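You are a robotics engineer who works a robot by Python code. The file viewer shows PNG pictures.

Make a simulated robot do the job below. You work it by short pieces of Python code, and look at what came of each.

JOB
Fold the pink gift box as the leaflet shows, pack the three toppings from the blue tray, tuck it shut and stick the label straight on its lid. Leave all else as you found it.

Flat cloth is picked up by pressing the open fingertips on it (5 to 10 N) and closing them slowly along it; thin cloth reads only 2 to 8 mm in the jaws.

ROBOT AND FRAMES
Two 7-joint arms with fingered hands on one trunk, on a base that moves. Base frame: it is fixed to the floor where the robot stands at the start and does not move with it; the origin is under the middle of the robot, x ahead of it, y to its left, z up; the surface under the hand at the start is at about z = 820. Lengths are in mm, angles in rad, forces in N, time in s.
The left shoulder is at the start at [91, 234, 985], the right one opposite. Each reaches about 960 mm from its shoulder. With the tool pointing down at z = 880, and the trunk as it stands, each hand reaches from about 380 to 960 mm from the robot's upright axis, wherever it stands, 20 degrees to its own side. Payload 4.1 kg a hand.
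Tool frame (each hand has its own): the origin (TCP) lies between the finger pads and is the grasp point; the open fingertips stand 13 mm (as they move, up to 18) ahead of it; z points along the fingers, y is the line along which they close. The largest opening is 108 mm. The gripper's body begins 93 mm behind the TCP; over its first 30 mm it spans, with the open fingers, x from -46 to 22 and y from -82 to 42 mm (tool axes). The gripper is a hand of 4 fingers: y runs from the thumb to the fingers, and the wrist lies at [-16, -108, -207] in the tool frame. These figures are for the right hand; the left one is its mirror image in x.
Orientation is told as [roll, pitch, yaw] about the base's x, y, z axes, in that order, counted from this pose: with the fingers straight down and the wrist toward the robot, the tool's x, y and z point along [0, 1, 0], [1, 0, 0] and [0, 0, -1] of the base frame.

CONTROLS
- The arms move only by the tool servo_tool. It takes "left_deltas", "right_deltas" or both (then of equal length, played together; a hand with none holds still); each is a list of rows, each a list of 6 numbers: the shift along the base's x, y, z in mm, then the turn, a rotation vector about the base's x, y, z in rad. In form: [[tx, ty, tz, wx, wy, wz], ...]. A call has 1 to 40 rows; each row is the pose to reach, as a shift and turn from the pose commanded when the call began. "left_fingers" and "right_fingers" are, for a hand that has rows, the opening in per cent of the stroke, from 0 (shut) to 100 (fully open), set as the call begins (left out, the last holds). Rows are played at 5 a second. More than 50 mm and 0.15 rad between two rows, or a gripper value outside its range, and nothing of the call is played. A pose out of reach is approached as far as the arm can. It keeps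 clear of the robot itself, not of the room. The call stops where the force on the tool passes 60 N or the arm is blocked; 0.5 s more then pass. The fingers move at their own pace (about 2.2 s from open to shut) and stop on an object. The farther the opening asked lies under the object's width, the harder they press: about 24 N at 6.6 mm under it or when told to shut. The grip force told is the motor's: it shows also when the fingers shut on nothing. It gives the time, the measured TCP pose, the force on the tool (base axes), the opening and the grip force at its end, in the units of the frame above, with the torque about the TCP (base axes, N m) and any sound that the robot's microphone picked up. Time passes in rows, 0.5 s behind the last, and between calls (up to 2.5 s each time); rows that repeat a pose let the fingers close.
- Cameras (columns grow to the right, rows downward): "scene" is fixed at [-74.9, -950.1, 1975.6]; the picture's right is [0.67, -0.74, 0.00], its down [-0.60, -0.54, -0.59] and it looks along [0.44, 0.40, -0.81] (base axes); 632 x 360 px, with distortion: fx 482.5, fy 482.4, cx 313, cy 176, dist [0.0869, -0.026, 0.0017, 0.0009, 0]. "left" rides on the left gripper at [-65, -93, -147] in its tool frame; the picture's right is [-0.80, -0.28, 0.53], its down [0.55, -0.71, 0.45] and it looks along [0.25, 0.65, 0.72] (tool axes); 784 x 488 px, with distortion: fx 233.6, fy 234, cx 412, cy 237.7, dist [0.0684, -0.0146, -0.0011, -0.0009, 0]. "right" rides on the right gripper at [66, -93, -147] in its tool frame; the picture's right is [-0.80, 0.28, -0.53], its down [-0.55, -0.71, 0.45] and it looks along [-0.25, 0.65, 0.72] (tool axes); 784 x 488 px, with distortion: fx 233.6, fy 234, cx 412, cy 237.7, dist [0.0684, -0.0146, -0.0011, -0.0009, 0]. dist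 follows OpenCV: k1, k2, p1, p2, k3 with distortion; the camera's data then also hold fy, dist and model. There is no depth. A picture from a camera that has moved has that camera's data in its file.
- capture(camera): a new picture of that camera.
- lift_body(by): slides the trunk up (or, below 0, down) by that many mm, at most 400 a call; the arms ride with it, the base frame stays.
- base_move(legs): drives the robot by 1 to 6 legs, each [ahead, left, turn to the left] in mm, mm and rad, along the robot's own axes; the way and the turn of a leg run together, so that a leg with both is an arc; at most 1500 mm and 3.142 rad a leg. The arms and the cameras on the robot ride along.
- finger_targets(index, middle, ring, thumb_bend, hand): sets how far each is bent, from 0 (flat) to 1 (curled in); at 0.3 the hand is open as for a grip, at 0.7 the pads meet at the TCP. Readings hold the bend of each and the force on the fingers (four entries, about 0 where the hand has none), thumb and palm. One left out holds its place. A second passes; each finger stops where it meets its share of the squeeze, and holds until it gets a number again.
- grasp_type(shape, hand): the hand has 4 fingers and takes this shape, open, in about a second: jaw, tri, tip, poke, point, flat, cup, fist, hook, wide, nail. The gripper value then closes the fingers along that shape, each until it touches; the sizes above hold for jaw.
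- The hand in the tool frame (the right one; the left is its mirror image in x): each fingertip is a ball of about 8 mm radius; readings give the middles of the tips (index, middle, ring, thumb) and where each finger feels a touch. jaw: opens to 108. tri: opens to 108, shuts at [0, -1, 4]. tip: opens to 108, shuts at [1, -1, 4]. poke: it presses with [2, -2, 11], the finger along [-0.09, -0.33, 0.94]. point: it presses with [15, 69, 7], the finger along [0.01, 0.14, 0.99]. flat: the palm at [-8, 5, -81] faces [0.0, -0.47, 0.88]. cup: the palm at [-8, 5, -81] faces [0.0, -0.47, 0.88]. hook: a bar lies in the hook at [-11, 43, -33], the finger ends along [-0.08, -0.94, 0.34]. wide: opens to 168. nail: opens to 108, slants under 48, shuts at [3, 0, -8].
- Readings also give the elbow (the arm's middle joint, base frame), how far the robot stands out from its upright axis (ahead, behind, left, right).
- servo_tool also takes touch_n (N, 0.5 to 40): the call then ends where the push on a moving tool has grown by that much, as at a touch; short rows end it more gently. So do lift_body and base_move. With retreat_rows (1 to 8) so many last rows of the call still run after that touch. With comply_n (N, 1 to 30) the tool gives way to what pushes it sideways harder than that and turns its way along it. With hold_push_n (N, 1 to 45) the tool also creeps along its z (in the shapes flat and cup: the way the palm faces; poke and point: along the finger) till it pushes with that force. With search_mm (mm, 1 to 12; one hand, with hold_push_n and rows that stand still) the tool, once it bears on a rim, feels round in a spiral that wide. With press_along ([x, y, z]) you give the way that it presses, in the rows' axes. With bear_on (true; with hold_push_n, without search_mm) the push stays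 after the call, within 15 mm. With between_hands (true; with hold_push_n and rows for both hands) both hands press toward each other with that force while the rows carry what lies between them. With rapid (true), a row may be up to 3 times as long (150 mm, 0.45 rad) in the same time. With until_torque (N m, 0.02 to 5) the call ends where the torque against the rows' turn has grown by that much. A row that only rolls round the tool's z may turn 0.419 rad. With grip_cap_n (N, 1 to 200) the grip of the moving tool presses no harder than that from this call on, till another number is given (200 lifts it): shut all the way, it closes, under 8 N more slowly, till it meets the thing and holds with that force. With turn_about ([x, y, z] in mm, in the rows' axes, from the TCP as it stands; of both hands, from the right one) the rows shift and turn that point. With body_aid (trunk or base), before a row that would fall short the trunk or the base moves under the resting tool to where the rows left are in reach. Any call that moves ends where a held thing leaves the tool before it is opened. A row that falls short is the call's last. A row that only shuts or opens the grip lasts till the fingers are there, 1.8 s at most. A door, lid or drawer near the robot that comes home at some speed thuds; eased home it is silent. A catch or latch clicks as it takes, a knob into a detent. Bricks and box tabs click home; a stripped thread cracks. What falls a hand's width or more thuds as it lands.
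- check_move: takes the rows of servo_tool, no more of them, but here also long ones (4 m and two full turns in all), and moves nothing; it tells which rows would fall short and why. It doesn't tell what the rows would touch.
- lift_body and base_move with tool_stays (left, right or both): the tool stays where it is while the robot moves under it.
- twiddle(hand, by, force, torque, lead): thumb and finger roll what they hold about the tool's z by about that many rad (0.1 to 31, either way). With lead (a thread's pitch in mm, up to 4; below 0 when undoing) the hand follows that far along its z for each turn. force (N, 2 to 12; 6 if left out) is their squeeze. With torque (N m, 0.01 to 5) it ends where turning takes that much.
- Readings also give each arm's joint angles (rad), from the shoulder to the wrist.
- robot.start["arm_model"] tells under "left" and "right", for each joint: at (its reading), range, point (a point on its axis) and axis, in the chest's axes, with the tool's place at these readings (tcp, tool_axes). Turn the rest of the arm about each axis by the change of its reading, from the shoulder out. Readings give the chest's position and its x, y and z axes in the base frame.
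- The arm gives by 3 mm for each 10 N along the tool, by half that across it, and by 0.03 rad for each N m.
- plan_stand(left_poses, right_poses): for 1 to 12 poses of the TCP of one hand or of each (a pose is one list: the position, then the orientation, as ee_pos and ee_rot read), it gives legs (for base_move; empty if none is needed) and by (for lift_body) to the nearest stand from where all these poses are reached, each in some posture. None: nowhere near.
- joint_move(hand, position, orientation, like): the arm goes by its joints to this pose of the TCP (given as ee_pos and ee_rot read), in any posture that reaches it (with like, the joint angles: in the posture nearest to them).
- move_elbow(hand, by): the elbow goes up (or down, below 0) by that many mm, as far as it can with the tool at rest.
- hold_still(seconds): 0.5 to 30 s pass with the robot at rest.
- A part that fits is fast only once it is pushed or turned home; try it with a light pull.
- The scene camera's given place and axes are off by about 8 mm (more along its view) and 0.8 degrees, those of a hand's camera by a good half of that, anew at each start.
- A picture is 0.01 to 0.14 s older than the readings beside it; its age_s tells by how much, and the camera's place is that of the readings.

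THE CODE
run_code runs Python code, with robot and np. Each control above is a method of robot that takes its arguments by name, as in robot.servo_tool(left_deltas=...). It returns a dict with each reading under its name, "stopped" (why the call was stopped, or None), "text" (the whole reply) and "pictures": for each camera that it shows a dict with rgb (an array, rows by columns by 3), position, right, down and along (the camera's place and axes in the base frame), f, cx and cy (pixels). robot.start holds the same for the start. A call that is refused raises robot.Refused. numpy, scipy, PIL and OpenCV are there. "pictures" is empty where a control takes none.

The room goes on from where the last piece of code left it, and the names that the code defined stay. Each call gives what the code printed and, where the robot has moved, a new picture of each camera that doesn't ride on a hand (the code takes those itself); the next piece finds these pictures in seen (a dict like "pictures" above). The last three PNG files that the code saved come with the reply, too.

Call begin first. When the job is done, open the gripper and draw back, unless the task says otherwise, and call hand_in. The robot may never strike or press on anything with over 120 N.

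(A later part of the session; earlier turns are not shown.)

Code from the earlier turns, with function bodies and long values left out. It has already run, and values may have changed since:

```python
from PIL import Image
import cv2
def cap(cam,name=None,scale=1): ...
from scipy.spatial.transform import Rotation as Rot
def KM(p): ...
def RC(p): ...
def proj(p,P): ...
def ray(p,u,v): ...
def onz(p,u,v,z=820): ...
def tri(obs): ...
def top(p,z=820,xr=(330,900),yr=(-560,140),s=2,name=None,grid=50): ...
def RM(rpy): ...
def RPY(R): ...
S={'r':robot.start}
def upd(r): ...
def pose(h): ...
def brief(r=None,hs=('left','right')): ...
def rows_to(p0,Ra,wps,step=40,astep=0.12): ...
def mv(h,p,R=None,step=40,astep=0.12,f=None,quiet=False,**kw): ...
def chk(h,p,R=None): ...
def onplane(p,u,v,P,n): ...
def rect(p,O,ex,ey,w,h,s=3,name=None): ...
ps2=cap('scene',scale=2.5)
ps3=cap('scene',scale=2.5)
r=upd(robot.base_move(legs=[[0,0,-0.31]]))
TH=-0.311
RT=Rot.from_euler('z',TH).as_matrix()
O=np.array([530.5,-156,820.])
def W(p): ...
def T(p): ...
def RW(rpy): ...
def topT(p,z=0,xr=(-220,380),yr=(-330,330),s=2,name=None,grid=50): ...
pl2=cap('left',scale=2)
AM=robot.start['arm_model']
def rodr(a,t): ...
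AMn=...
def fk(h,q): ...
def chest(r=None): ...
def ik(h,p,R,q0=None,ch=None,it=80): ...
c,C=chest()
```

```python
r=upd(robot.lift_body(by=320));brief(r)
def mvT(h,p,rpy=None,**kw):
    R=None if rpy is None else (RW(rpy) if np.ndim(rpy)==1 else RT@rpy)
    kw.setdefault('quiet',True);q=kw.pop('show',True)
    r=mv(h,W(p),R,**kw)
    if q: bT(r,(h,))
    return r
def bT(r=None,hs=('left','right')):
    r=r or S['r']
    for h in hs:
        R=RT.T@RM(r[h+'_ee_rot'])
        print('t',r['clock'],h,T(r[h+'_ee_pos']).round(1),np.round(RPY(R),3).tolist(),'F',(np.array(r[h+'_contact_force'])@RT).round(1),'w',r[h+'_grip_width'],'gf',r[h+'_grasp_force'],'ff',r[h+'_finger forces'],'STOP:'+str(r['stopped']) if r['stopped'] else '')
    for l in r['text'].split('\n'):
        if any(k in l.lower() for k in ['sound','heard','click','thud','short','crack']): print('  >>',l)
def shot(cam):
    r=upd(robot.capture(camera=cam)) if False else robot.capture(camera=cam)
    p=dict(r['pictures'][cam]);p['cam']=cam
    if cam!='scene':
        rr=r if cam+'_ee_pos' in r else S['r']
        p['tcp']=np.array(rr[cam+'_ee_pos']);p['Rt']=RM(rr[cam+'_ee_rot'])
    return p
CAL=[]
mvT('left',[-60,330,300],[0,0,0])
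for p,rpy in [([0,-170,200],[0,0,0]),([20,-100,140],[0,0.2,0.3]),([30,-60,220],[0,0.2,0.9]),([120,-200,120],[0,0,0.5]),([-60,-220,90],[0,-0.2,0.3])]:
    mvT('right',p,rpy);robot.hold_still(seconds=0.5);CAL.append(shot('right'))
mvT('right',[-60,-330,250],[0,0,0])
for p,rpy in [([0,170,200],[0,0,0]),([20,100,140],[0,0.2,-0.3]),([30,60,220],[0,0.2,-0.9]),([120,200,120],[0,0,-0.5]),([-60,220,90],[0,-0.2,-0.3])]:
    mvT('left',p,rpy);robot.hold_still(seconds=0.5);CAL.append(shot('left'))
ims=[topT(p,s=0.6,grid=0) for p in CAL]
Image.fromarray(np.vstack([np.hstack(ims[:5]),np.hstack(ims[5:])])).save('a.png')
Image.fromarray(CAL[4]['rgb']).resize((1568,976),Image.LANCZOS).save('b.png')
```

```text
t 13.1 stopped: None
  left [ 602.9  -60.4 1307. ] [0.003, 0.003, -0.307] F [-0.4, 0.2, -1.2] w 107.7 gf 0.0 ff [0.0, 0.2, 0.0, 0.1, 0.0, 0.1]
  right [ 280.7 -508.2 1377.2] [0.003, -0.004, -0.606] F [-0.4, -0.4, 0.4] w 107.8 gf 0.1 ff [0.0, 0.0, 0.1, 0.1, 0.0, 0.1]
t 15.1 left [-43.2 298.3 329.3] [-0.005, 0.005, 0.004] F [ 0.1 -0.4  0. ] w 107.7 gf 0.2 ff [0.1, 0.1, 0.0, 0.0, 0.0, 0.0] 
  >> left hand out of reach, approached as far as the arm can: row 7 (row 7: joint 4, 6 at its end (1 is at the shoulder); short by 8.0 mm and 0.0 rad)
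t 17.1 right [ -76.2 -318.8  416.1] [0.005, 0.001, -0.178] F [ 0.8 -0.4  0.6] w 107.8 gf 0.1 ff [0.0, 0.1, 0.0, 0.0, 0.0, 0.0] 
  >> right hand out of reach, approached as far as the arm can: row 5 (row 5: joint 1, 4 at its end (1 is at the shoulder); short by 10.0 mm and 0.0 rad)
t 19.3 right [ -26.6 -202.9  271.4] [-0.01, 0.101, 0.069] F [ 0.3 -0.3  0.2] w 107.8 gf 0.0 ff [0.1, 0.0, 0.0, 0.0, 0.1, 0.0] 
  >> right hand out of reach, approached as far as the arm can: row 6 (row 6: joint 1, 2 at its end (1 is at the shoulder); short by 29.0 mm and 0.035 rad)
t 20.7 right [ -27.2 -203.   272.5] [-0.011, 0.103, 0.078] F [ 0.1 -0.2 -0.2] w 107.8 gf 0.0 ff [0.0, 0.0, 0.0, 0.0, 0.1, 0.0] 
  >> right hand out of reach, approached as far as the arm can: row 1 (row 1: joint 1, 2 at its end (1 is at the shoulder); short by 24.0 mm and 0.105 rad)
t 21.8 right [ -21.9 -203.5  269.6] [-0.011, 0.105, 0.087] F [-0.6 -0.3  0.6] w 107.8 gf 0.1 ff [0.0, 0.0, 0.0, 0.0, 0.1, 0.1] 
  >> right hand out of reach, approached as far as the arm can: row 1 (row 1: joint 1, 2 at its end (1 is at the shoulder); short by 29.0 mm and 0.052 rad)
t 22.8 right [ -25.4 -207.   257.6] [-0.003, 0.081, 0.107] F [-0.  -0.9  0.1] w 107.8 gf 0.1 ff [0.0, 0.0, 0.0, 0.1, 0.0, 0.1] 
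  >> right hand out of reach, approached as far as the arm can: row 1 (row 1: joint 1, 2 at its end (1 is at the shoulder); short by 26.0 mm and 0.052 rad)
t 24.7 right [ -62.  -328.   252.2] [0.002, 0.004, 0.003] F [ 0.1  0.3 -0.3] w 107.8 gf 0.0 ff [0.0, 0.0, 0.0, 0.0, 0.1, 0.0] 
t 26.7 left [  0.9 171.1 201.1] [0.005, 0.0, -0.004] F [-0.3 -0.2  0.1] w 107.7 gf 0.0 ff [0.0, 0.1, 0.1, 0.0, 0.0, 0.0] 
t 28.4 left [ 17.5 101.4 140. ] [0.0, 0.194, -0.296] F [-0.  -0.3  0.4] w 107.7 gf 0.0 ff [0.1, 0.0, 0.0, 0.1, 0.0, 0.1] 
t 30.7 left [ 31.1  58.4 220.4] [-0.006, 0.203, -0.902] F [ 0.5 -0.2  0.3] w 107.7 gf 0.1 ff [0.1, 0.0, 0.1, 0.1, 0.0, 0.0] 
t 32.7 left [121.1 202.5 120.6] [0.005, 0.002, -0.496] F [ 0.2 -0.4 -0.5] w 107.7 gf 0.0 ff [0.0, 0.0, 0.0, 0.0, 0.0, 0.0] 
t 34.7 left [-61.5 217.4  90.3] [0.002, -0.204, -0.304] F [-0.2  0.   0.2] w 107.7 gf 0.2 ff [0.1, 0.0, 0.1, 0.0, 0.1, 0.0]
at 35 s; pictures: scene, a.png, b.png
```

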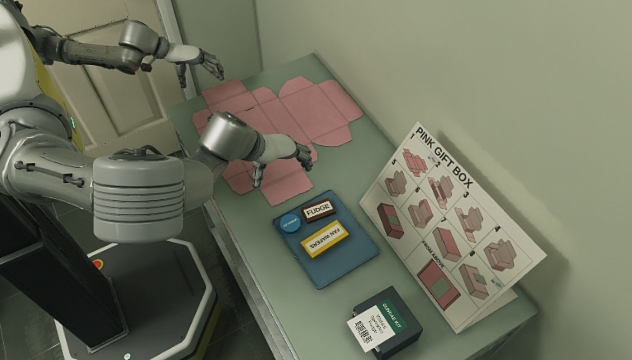

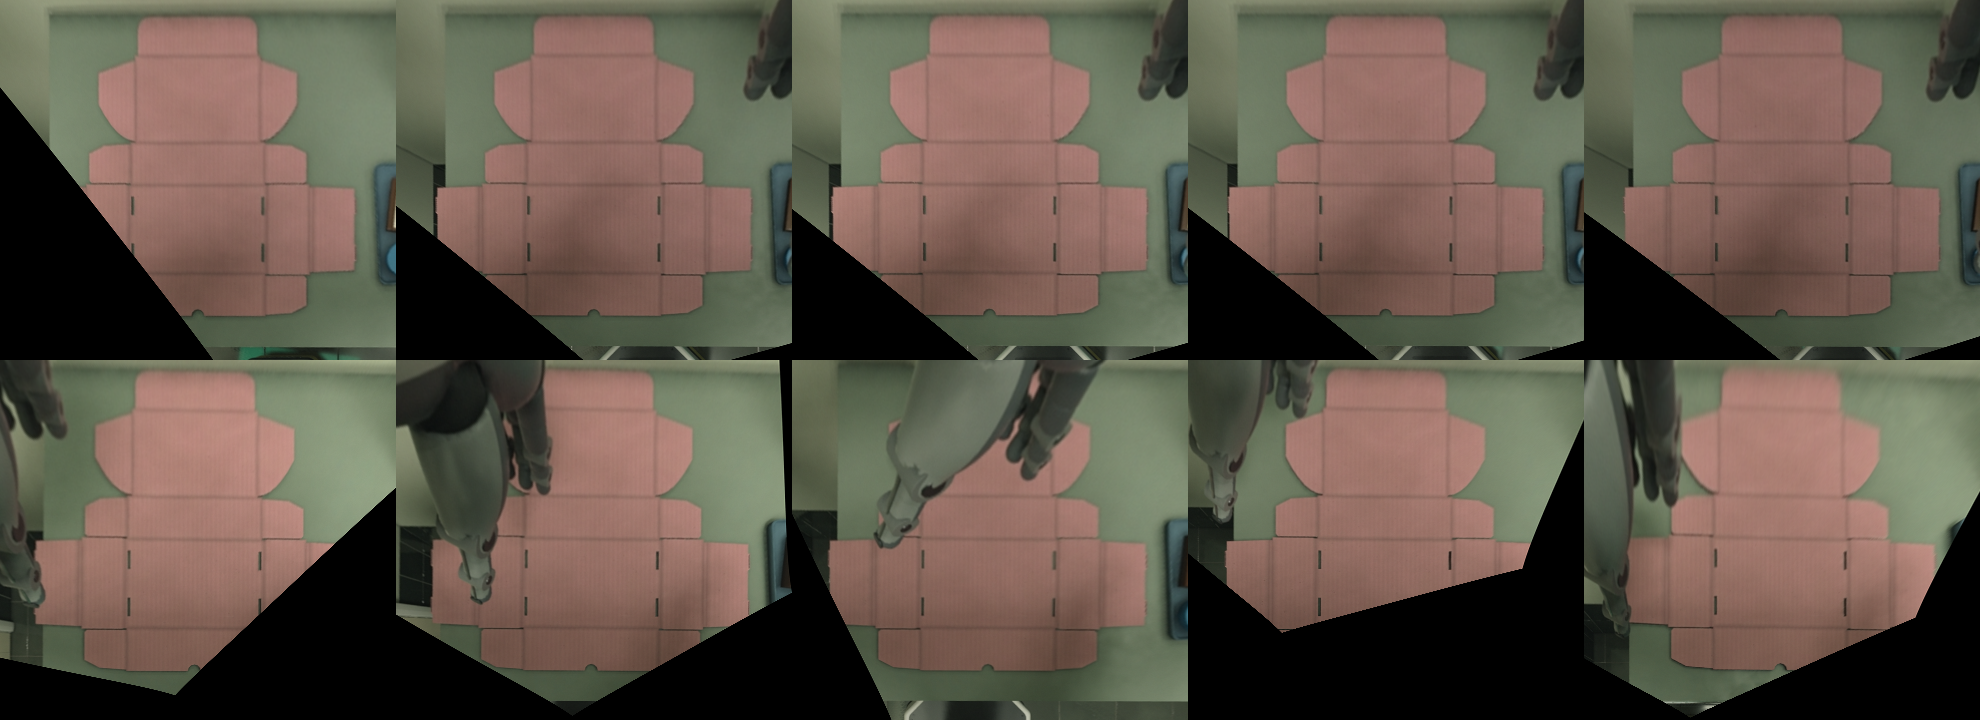

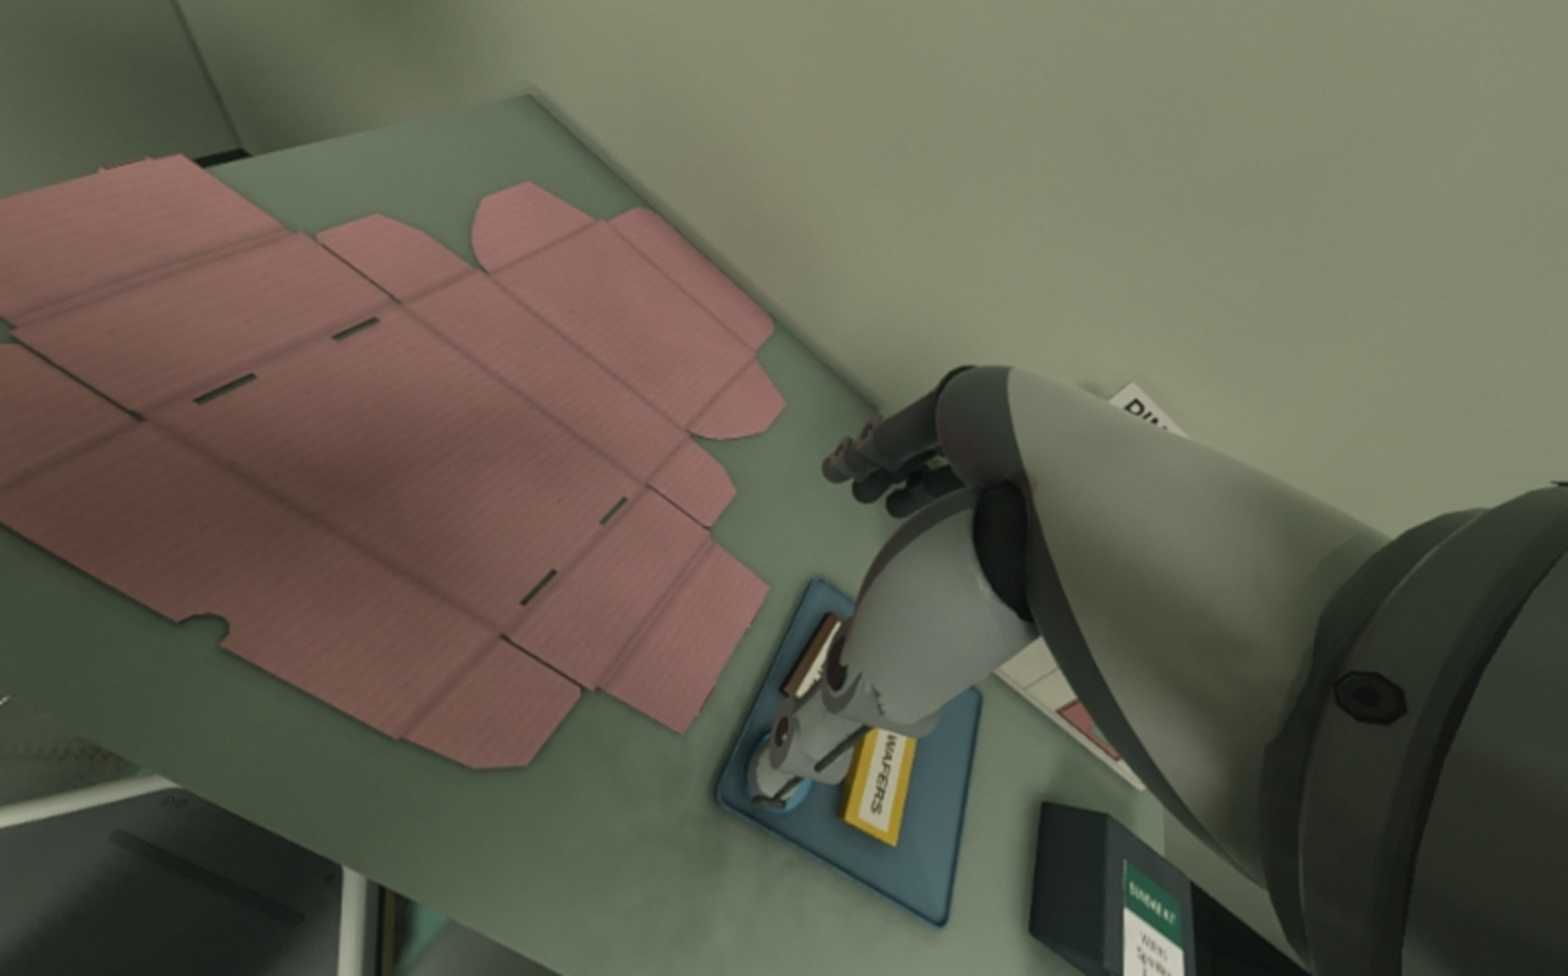

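```python
r=S['r']
for h in('left','right'): print(h,r[h+'_joint angles'],T(r[h+'_elbow']))
print(r['chest position'],r['stands out'])
ql=np.array(r['left_joint angles'])
q,e_,pts=ik('right',W([-20,-250,200]),RW([0,0,0.3]),q0=ql);print(q,e_,T(pts))
q,e_,pts=ik('right',W([-20,-250,200]),RW([0,0,0.3]));print(q,e_,T(pts))
```

```text
left [0.005, 0.785, -0.585, 2.346, 0.147, -1.098, 0.679] [-453.78  485.32  191.5 ]
right [-0.92, 2.285, 0.443, 2.449, 0.506, -0.719, 1.857] [-346.58 -559.6   657.1 ]
[1.7, -0.9, 1295.3] [571.0, 289.0, 579.0, 629.0]
[ 0.4   0.9  -0.5   2.39  0.66 -1.51  0.76] 0.00046137043993184644 [[-484.14 -178.72  475.85]
 [-475.49 -251.83  477.59]
 [-438.12 -339.51  413.55]
 [-322.09 -531.43  263.39]
 [-253.33 -450.25  292.24]
 [-118.66 -297.41  406.92]
 [ -87.01 -287.68  363.  ]]
[-1.13  2.55  0.54  2.22  0.2  -0.47  2.03] 0.0343159488915723 [[-484.14 -178.72  475.85]
 [-503.71 -248.7   487.82]
 [-438.76 -325.2   543.63]
 [-264.05 -499.6   652.78]
 [-211.07 -459.99  564.6 ]
 [-122.29 -304.7   414.08]
 [ -90.67 -294.47  370.25]]
at 35 s; pictures: none, as the robot has not moved
```

```python
mvT('left',[-20,260,220],[0,0,-0.3])
r=upd(robot.base_move(legs=[[-90,0,0]]));bT(r)
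r=upd(robot.move_elbow(hand='right',by=-380));bT(r);print(r['right_joint angles'],T(r['right_elbow']))
class Short(Exception):pass
def go(h,p,rpy=None,**kw):
    r=mvT(h,p,rpy,**kw)
    if 'out of reach' in r['text'] or (r['stopped'] and 'touch_n' not in kw): raise Short(r['text'][-400:])
    return r
CAL=[CAL[0],CAL[4]]+CAL[5:]
for p,rpy in [([0,-170,200],[0,0,0]),([20,-100,140],[0,0.2,0.3]),([30,-60,220],[0,0.2,0.9]),([120,-200,120],[0,0,0.5]),([-60,-220,90],[0,-0.2,0.3])]:
    go('right',p,rpy);robot.hold_still(seconds=0.5);CAL.append(shot('right'))
print(S['r']['right_joint angles'])
Image.fromarray(CAL[-1]['rgb']).resize((1568,976),Image.LANCZOS).save('b.png')
```

```text
t 36.5 left [-20.1 264.1 216.9] [-0.003, 0.0, -0.298] F [ 0.  -1.  -0.3] w 107.7 gf 0.1 ff [0.1, 0.0, 0.0, 0.0, 0.1, 0.0] 
t 38.1 left [-106.9  264.   218. ] [-0.003, 0.0, -0.298] F [-0.   0.4 -0.7] w 107.7 gf 0.1 ff [0.0, 0.0, 0.0, 0.0, 0.0, 0.0] 
t 38.1 right [-149.7 -327.8  252.3] [0.0, 0.004, 0.003] F [-0.6  0.1  0.6] w 107.8 gf 0.0 ff [0.0, 0.1, 0.0, 0.0, 0.0, 0.1] 
t 39.1 left [-107.1  263.9  218.4] [-0.003, -0.002, -0.298] F [-0.1  0.4 -0.2] w 107.7 gf 0.1 ff [0.0, 0.0, 0.0, 0.0, 0.1, 0.0] 
t 39.1 right [-149.8 -327.8  252.5] [0.0, 0.002, 0.003] F [-0.2  1.  -0.3] w 107.8 gf 0.0 ff [0.0, 0.1, 0.0, 0.1, 0.0, 0.0] 
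[-1.098, 2.217, 0.66, 2.456, 0.562, -0.796, 1.751] [-440.89 -574.69  633.5 ]
t 40.2 right [ -82.2 -257.8  228.9] [0.0, 0.004, 0.003] F [ 0.6 -0.5  0.2] w 107.8 gf 0.1 ff [0.0, 0.1, 0.0, 0.1, 0.0, 0.0] 
  >> right hand out of reach, approached as far as the arm can: row 3 (row 3: joint 1, 2 at its end (1 is at the shoulder); short by 10.0 mm and 0.0 rad)
Traceback (most recent call last):
  File "code12", line 12, in <module>
    go('right',p,rpy);robot.hold_still(seconds=0.5);CAL.append(shot('right'))
    ~~^^^^^^^^^^^^^^^
  File "code12", line 8, in go
    if 'out of reach' in r['text'] or (r['stopped'] and 'touch_n' not in kw): raise Short(r['text'][-400:])
                                                                              ^^^^^^^^^^^^^^^^^^^^^^^^^^^^^
Short: row 3: joint 1, 2 at its end (1 is at the shoulder); short by 10.0 mm and 0.0 rad)
right joints allow a turn about the tool's z of: [0.0, -1.047]
trunk travel left (down, up): [-802.0, 138.0]
robot x, y, heading: [-80.7, 26.7, -0.305]
stands out: [639.0, 289.0, 631.0, 563.0]
chest position: [-79.5, 24.8, 1294.7]
chest axes: [[0.9527, -0.3041, -0.0031], [0.3041, 0.9527, 0.0], [0.003, -0.0009, 1.0]]
at 40 s; pictures: scene
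```

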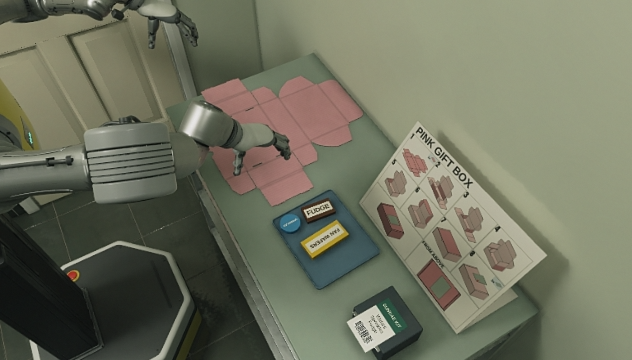

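```python
def jpath(h,q1,n=8):
    q0=np.array(S['r'][h+'_joint angles']);c,C=chest()
    for s in np.linspace(0,1,n):
        p,R,pts,_=fk(h,q0+(q1-q0)*s);print(round(s,2),T(C@p+c).round(),T(pts@C.T+c)[[3,5]].round().tolist())
def jm(h,p,rpy,like=None):
    R=RW(rpy) if np.ndim(rpy)==1 else RT@rpy
    kw={} if like is None else dict(like=[float(x) for x in like])
    r=upd(robot.joint_move(hand=h,position=[float(x) for x in W(p)],orientation=[float(x) for x in RPY(R)],**kw));bT(r,(h,));print(r[h+'_joint angles'],T(r[h+'_elbow']));return r
q,e_,pts=ik('right',W([-80,-260,230]),RW([0,0,0.2]),q0=[0.4,0.9,-0.5,2.3,0.6,-1.5,0.76]);print(q,e_)
jpath('right',q)
jm('right',[-80,-260,230],[0,0,0.2],q);
```

```text
[ 0.49  0.89 -0.47  2.35  0.69 -1.6   0.82] 6.417494661488544e-05
0.0 [ -85. -258.  231.] [[-343.0, -493.0, 652.0], [-193.0, -274.0, 438.0]]
0.14 [ -65. -389.  308.] [[-426.0, -546.0, 669.0], [-204.0, -356.0, 493.0]]
0.29 [ -85. -491.  348.] [[-502.0, -591.0, 641.0], [-230.0, -423.0, 519.0]]
0.43 [-115. -548.  342.] [[-552.0, -623.0, 575.0], [-254.0, -468.0, 513.0]]
0.57 [-130. -549.  301.] [[-563.0, -637.0, 486.0], [-259.0, -481.0, 484.0]]
0.71 [-119. -495.  254.] [[-532.0, -627.0, 395.0], [-241.0, -456.0, 450.0]]
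0.86 [ -96. -392.  226.] [[-466.0, -590.0, 320.0], [-210.0, -393.0, 430.0]]
1.0 [ -80. -260.  230.] [[-380.0, -525.0, 276.0], [-183.0, -297.0, 437.0]]
t 44.0 right [ -79.7 -260.1  229.9] [-0.006, 0.004, 0.198] F [-0.3 -0.7 -0.5] w 107.8 gf 0.1 ff [0.1, 0.0, 0.0, 0.1, 0.1, 0.0] 
[0.496, 0.904, -0.473, 2.36, 0.695, -1.604, 0.836] [-379.42 -525.41  278.6 ]
at 44 s; pictures: scene
```

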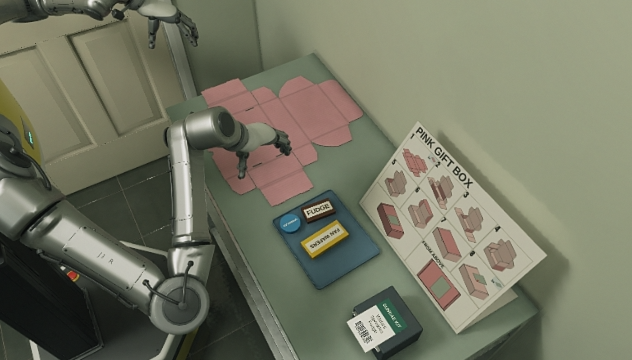

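```python
for p,rpy in [([0,-170,200],[0,0,0]),([20,-100,140],[0,0.2,0.3]),([30,-60,220],[0,0.2,0.9]),([120,-200,120],[0,0,0.5]),([-60,-220,90],[0,-0.2,0.3])]:
    go('right',p,rpy);robot.hold_still(seconds=0.5);CAL.append(shot('right'))
print(S['r']['right_joint angles'])
Image.fromarray(CAL[-1]['rgb']).resize((1568,976),Image.LANCZOS).save('b.png')
topT(CAL[1],name='t1.png',s=2.2);
```

```text
t 45.3 right [   0.3 -168.6  201.4] [0.006, -0.003, 0.005] F [-0.6 -0.6  0.3] w 107.8 gf 0.1 ff [0.0, 0.0, 0.0, 0.1, 0.1, 0.0] 
t 46.8 right [  18.  -100.3  137.7] [0.001, 0.207, 0.3] F [ 0.7 -0.1  0.6] w 107.8 gf 0.1 ff [0.1, 0.1, 0.1, 0.1, 0.0, 0.0] 
t 48.9 right [ 30.6 -60.1 220.6] [0.002, 0.191, 0.896] F [-0.8 -1.   0.3] w 107.8 gf 0.0 ff [0.0, 0.1, 0.0, 0.0, 0.0, 0.0] 
t 50.8 right [ 122.3 -200.1  120.1] [0.002, 0.01, 0.503] F [-0.  -0.3  0.3] w 107.8 gf 0.1 ff [0.0, 0.0, 0.1, 0.1, 0.1, 0.0] 
t 52.9 right [ -60.4 -220.5   89.7] [-0.008, -0.209, 0.3] F [-0.   0.4 -0.9] w 107.8 gf 0.0 ff [0.1, 0.0, 0.0, 0.1, 0.1, 0.1] 
[0.206, 0.667, -0.581, 2.143, 0.215, -1.124, 0.62]
at 53 s; pictures: scene, b.png, t1.png
```

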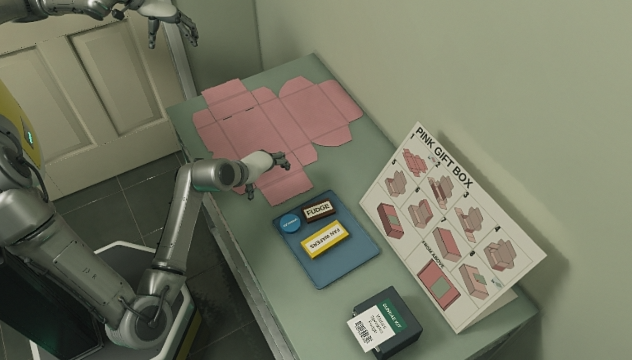

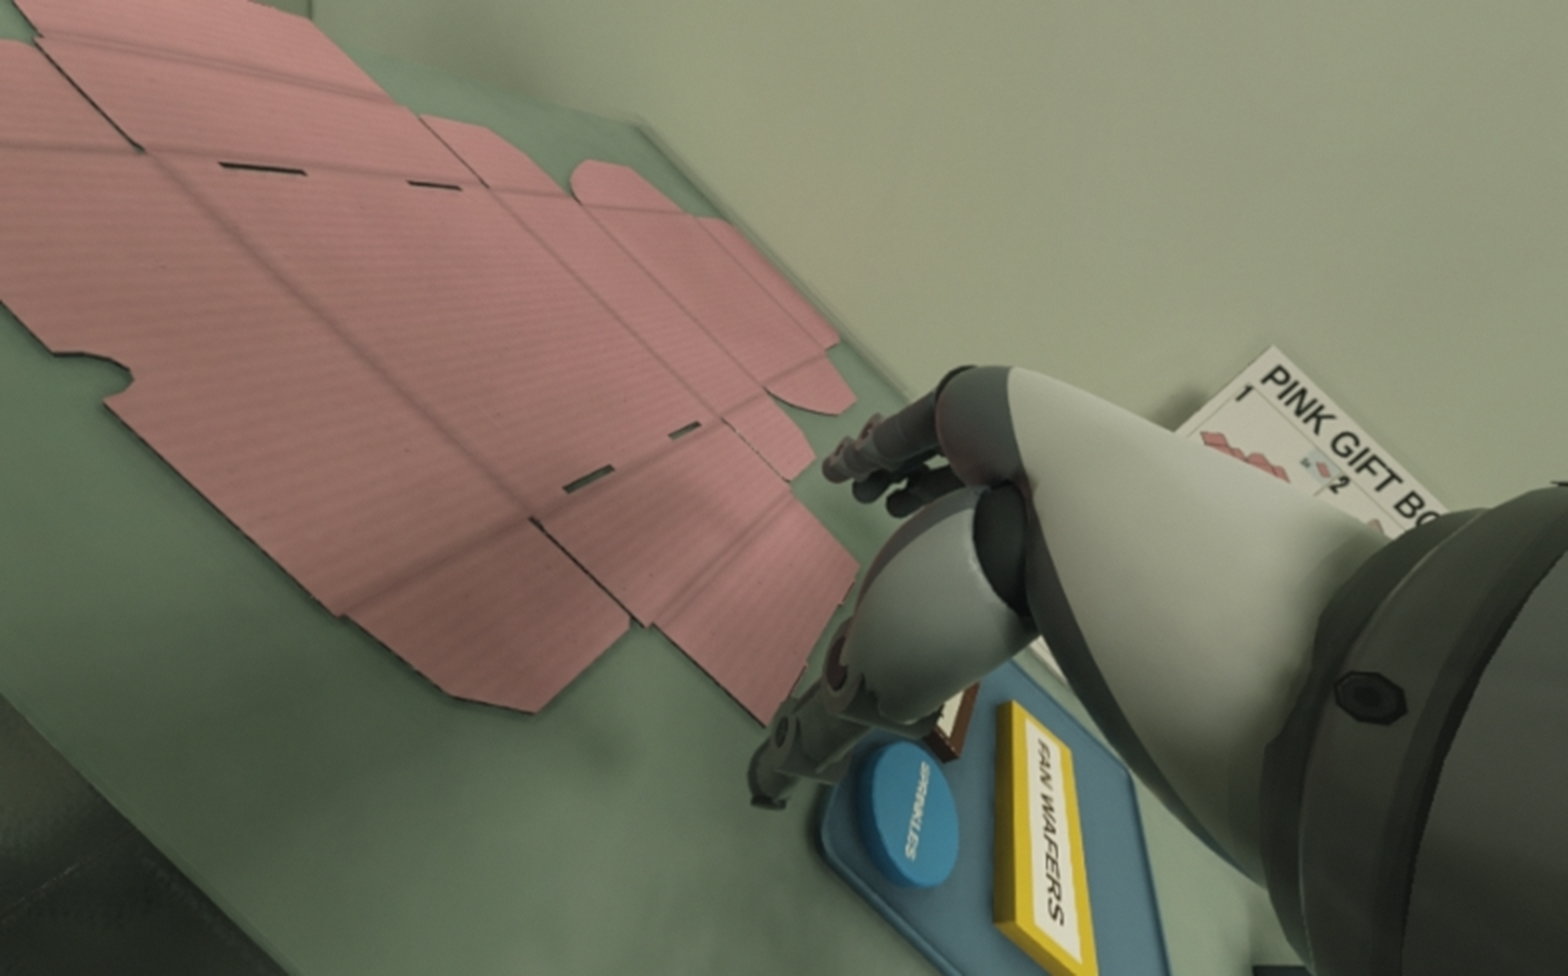

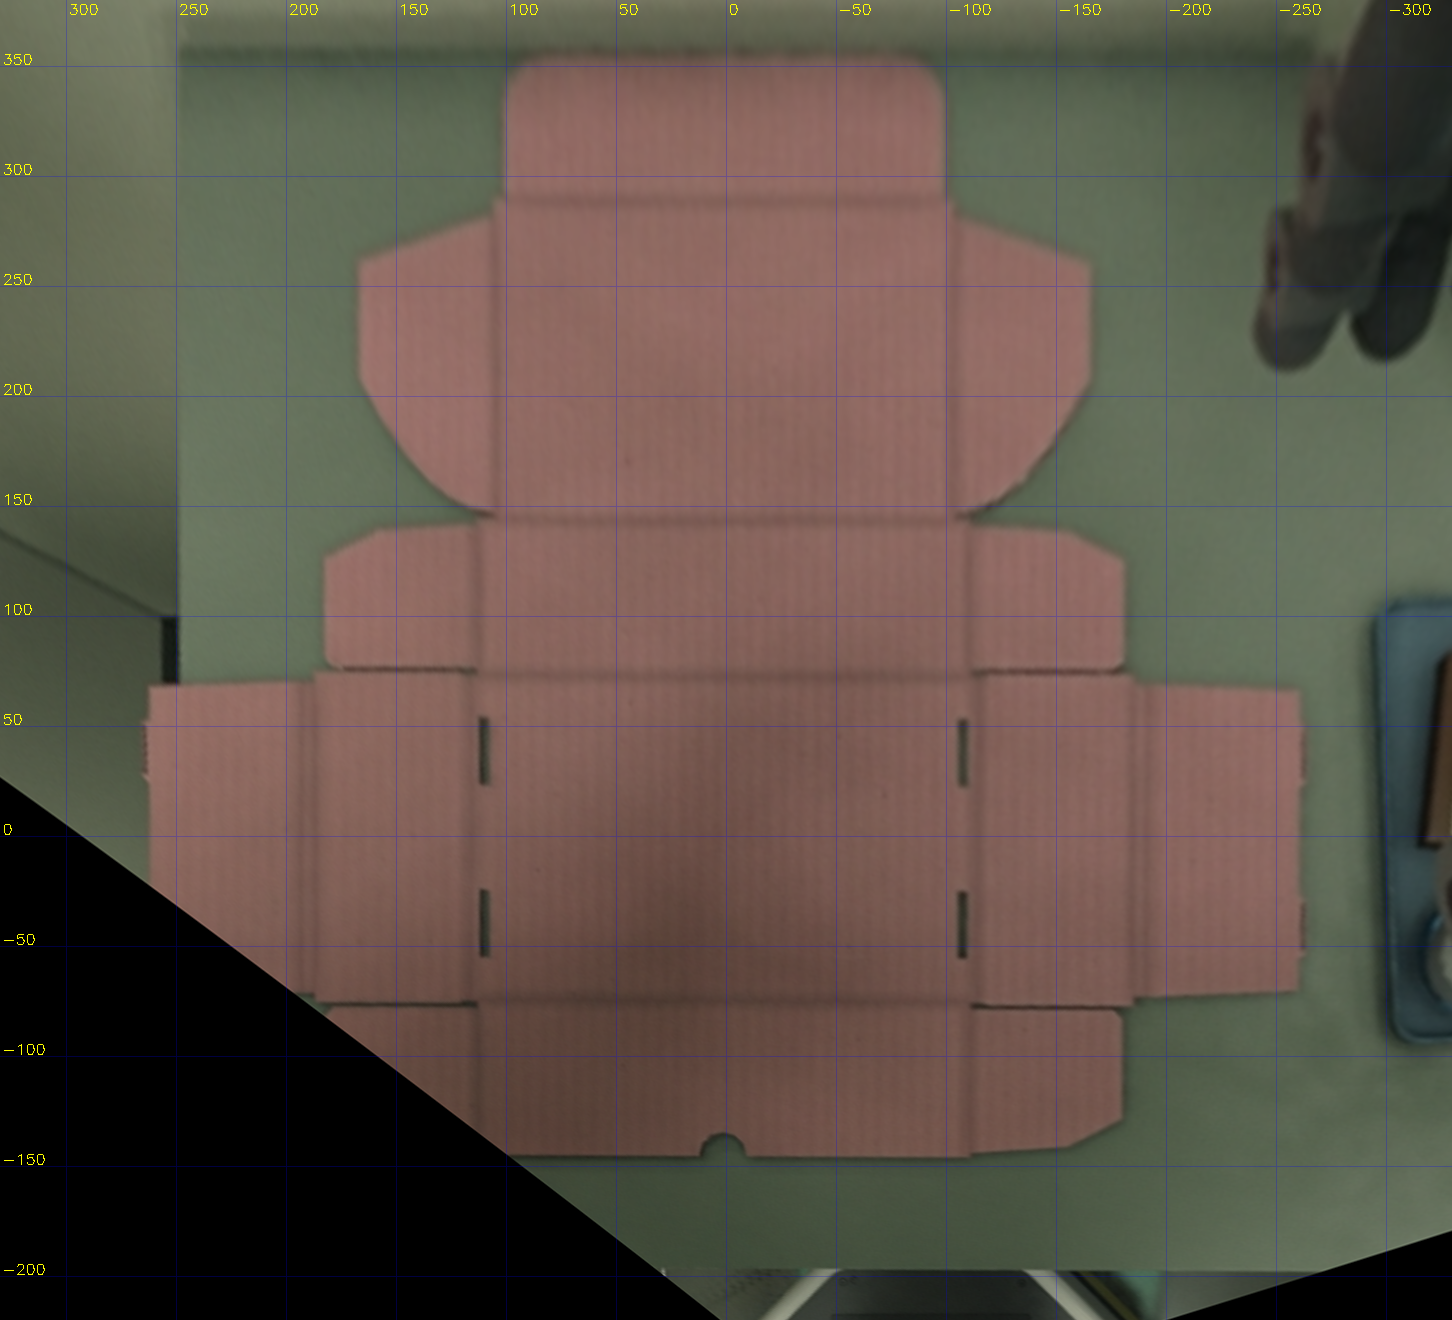

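```python
from scipy.optimize import least_squares
FE=[(39,110),(-39,110),(39,-107.5),(-39,-107.5),(-137,1),(-129,-180),(-70,-260),(66,-261),(126,-181),(260,-166),(261,167),(127,182),(69,262),(146,-112),(146,114),(286,-104),(286,105),(76,-184),(-77,-184),(76,186),(-77,186)]
def pink(im):
    f=im.astype(np.float32);return (f[...,0]-f[...,1])/(f.sum(-1)/3+10)
def patch(p,c,hw,s=2): return topT(p,z=0,xr=(c[0]-hw,c[0]+hw),yr=(c[1]-hw,c[1]+hw),s=s,grid=0)
ALL=CAL+[dict(ps2,cam='scene')]
OBS=[]
for j,c in enumerate(FE):
    hw=19 if j<4 else 13
    t=patch(CAL[1],c,hw)
    if (t.sum(-1)==0).any(): continue
    tp=pink(t)
    for i,p in enumerate(ALL):
        cc=np.array(c,float)+([5,22] if p['cam']=='scene' else [0,0])
        im=patch(p,cc,hw+13)
        if (im.sum(-1)==0).any(): continue
        m=cv2.matchTemplate(pink(im),tp,cv2.TM_CCOEFF_NORMED);_,mx,_,(u,v)=cv2.minMaxLoc(m)
        if mx<(0.8 if j<4 else 0.93) or min(u,v)<1 or max(u,v)>m.shape[0]-2: continue
        du=0.5*(m[v,u-1]-m[v,u+1])/(m[v,u-1]-2*m[v,u]+m[v,u+1]);dv=0.5*(m[v-1,u]-m[v+1,u])/(m[v-1,u]-2*m[v,u]+m[v+1,u])
        P=[cc[0]+13-(v+dv)/2,cc[1]+13-(u+du)/2,0]
        OBS.append((i,j,proj(p,W(P))))
print(len(OBS),np.bincount([o[0] for o in OBS]))
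def corr(p,x):
    q=dict(p);R=RC(p);q['position']=p['position']+R.T@x[:3];R2=Rot.from_rotvec(x[3:6]).as_matrix()@R
    q['right'],q['down'],q['along']=R2;return q
ci={'left':0,'right':1,'scene':2};nF=len(FE);nV=len(ALL)
def res(x):
    cx=x[:18].reshape(3,6);F=x[18:18+2*nF].reshape(nF,2);z=x[18+2*nF];vx=x[19+2*nF:].reshape(nV,6)
    Q=[corr(p,cx[ci[p['cam']]]+vx[i]) for i,p in enumerate(ALL)]
    r=[(proj(Q[i],W([*F[j],z]))-uv)/0.3 for i,j,uv in OBS]
    return np.r_[np.ravel(r),(cx/np.array([[3]*3+[.006]*3]*2+[[10]*3+[.012]*3])).ravel(),(vx/([0.4]*3+[.0015]*3)).ravel(),(F-FE).ravel()/100]
x0=np.r_[np.zeros(18),np.ravel(FE),0,np.zeros(6*nV)]
sol=least_squares(res,x0,loss='soft_l1',x_scale='jac',max_nfev=40)
CX=sol.x[:18].reshape(3,6);print(CX[:,:3],CX[:,3:]*57.3);print('z',sol.x[18+2*nF],'rms',np.sqrt(np.mean(sol.fun[:2*len(OBS)]**2))*0.3)
print(sol.x[18:18+2*nF].reshape(nF,2).round(1).tolist())
```

```text
181 [16 20 13 12 14 12  8 16 12 13 13 16 16]
[[-1.33  3.82 -2.25]
 [ 4.29 -8.87 -0.35]
 [ 3.35 -3.38 -0.22]] [[-0.3  -0.4   0.43]
 [ 0.37  0.25 -0.08]
 [ 0.5  -0.24 -0.  ]]
z 1.8608030017735355 rms 0.6622866055336609
[[45.6, 113.9], [-32.6, 114.3], [45.4, -105.1], [-33.6, -104.9], [-131.6, 5.1], [-123.7, -177.5], [-64.6, -258.1], [71.7, -259.4], [131.9, -179.0], [265.8, -164.1], [267.5, 169.6], [133.8, 185.8], [76.0, 267.4], [152.5, -109.7], [153.1, 117.5], [291.8, -101.9], [292.7, 107.6], [81.9, -181.7], [-71.4, -181.5], [82.9, 190.3], [-77.0, 186.0]]
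at 53 s; pictures: none, as the robot has not moved
```

```python
def shot(cam):
    r=robot.capture(camera=cam)
    p=dict(r['pictures'][cam]);p['cam']=cam;p['raw']=dict(p)
    return corr(p,CX[ci[cam]])
def tipsW(h,r=None):
    r=r or S['r'];return np.array(r[h+'_ee_pos'])+np.array(r[h+'_fingertips'])@RM(r[h+'_ee_rot']).T
def show(p,name=None,s=2,box=None,pts=(),lines=(),balls=(),gamma=1):
    im=p['rgb'];box=box or (0,0,im.shape[1],im.shape[0])
    im=im[box[1]:box[3],box[0]:box[2]]
    if gamma!=1: im=(255*(im/255.)**gamma).astype(np.uint8)
    im=cv2.resize(im,None,fx=s,fy=s,interpolation=cv2.INTER_CUBIC)
    f=lambda P:(proj(p,P)-box[:2]+0.5)*s-0.5
    for P in pts:
        u=f(P);cv2.circle(im,(int(u[0]),int(u[1])),3,(255,255,0),-1)
    for P in balls:
        u=f(P);d=np.dot(P-p['position'],p['along']);cv2.circle(im,(int(u[0]),int(u[1])),max(1,int(8*p['f']/d*s)),(0,255,255),1)
    for L in lines:
        L=np.array(L);L=np.vstack([np.linspace(L[i],L[i+1],8) for i in range(len(L)-1)]);u=f(L)
        for a,b in zip(u[:-1],u[1:]):
            if min(a.min(),b.min())>-3000: cv2.line(im,tuple(int(x) for x in a),tuple(int(x) for x in b),(0,255,0),1,cv2.LINE_AA)
    if name: Image.fromarray(im).save(name)
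    return im
def save(name,*ims,ax=1):
    if ax==1:
        H=max(i.shape[0] for i in ims);ims=[np.pad(i,((0,H-i.shape[0]),(0,0),(0,0))) for i in ims]
    else:
        H=max(i.shape[1] for i in ims);ims=[np.pad(i,((0,0),(0,H-i.shape[1]),(0,0))) for i in ims]
    Image.fromarray(np.concatenate(ims,ax)).save(name)
a=show(shot('right'),s=4,box=(340,170,520,420),balls=tipsW('right'),gamma=0.7);b=show(shot('left'),s=4,box=(310,160,490,410),balls=tipsW('left'),gamma=0.7)
save('a.png',a,b)
r=upd(robot.grasp_type(shape='nail',hand='right'));print(r['text'])
```

```text
clock: 54.3
left_ee_pos: [509.7, 127.9, 1037.5]
left_ee_rot: [-0.003, -0.002, -0.609]
left_contact_force: [-0.4, -0.2, -1.2]
left_moment: [-0.01, 0.03, 0.01]
left_grip_width: 107.7
left_grasp_force: 0.0
left_shape: jaw
left_bend: [0.3, 0.3, 0.3, 0.3]
left_finger forces: [0.1, 0.0, 0.0, 0.0, 0.0, 0.0]
left_fingertips: [[-8.6, 60.7, 4.4], [10.2, 61.6, 4.2], [28.0, 61.4, -0.1], [7.1, -60.4, 1.1]]
left_joint angles: [0.367, 1.023, -0.401, 2.403, 0.78, -1.443, 0.728]
left_elbow: [282.7, 486.0, 1114.9]
right_ee_pos: [404.6, -347.0, 909.6]
right_ee_rot: [-0.008, -0.209, -0.011]
right_contact_force: [-0.7, 0.5, 0.4]
right_moment: [0.02, 0.02, -0.03]
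right_grip_width: 103.8
right_grasp_force: 0.0
right_shape: nail
right_bend: [0.32, 0.9, 0.93, 0.31]
right_finger forces: [0.0, 0.0, 0.0, 0.0, 0.0, 0.1]
right_fingertips: [[1.1, 57.2, 4.6], [-9.9, -4.5, -45.3], [-28.2, -8.1, -56.2], [-6.1, -61.2, 1.4]]
right_joint angles: [0.206, 0.667, -0.581, 2.143, 0.216, -1.126, 0.62]
right_elbow: [-56.1, -461.6, 994.7]
trunk travel left (down, up): [-802.0, 138.0]
robot x, y, heading: [-80.6, 26.7, -0.305]
stands out: [644.0, 289.0, 631.0, 540.0]
chest position: [-79.6, 26.2, 1293.9]
chest axes: [[0.9527, -0.3038, -0.0029], [0.3038, 0.9527, -0.0004], [0.0029, -0.0005, 1.0]]
at 54 s; pictures: scene, a.png
```

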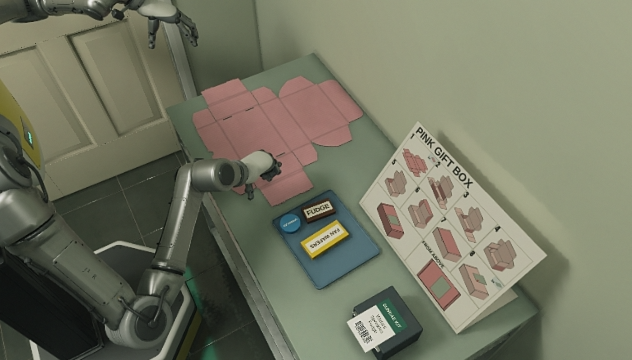

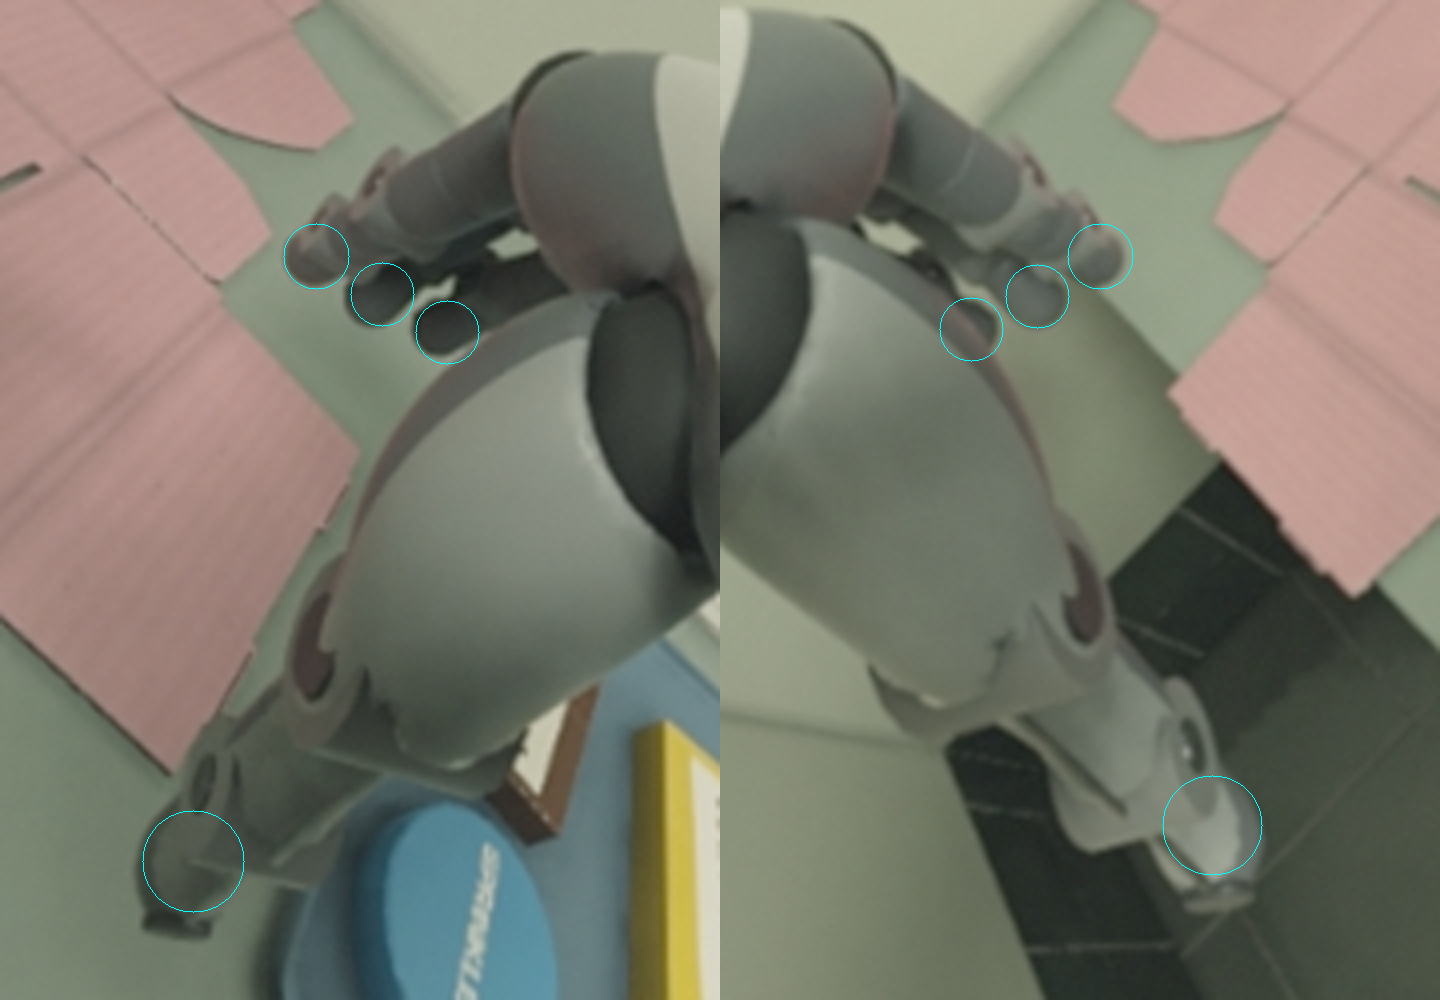

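```python
def fing(h,f,n=8,**kw):
    r=upd(robot.servo_tool(**{h+'_deltas':[[0]*6]*n,h+'_fingers':f},**kw));return r
go('right',[0,-20,120],[0,0,0])
go('left',[-10,170,90],[0,-0.1,-0.9])
ims=[]
for f in (100,45,30,15,0):
    r=fing('right',f);print(f,r['right_grip_width'],r['right_fingertips'],r['right_bend'])
    p=shot('left');u=proj(p,pose('right')[0]).astype(int)
    if f==100: show(p,'b.png')
    else: ims.append(show(p,s=4,box=(max(0,u[0]-100),max(0,u[1]-70),u[0]+100,u[1]+40),balls=tipsW('right'),gamma=0.7))
H=min(i.shape[0] for i in ims);Wd=min(i.shape[1] for i in ims);ims=[i[:H,:Wd] for i in ims]
save('a.png',np.hstack(ims[:2]),np.hstack(ims[2:]),ax=0)
```

```text
t 56.2 right [ -0.2 -21.4 121.7] [0.002, 0.004, 0.002] F [ 0.8 -0.3 -0.3] w 103.8 gf 0.1 ff [0.0, 0.0, 0.0, 0.0, 0.0, 0.0] 
t 57.8 left [-10.9 169.5  88.1] [-0.005, -0.094, -0.901] F [ 1.  -0.4  0.7] w 107.7 gf 0.1 ff [0.0, 0.1, 0.1, 0.0, 0.0, 0.0] 
100 103.8 [[1.1, 57.2, 4.6], [-9.2, -3.8, -49.8], [-26.9, -8.0, -58.8], [-6.1, -61.2, 1.4]] [0.32, 0.93, 0.95, 0.31]
45 47.2 [[-0.3, 31.7, -7.9], [-10.5, -3.8, -50.9], [-27.2, -7.6, -59.7], [-2.2, -32.0, -8.7]] [0.57, 0.93, 0.95, 0.28]
30 32.7 [[0.7, 23.2, -7.8], [-10.5, -3.8, -50.9], [-27.4, -8.5, -58.8], [-0.6, -25.0, -9.2]] [0.66, 0.93, 0.95, 0.3]
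15 16.6 [[1.8, 15.4, -7.1], [-8.8, -3.4, -50.1], [-26.9, -7.5, -60.5], [1.1, -16.0, -8.9]] [0.71, 0.93, 0.95, 0.3]
0 0.1 [[4.1, 2.3, -7.9], [-9.0, -1.7, -62.8], [-27.4, -3.7, -71.1], [2.8, -6.2, -9.1]] [0.75, 1.0, 1.0, 0.25]
at 70 s; pictures: scene, b.png, a.png
```

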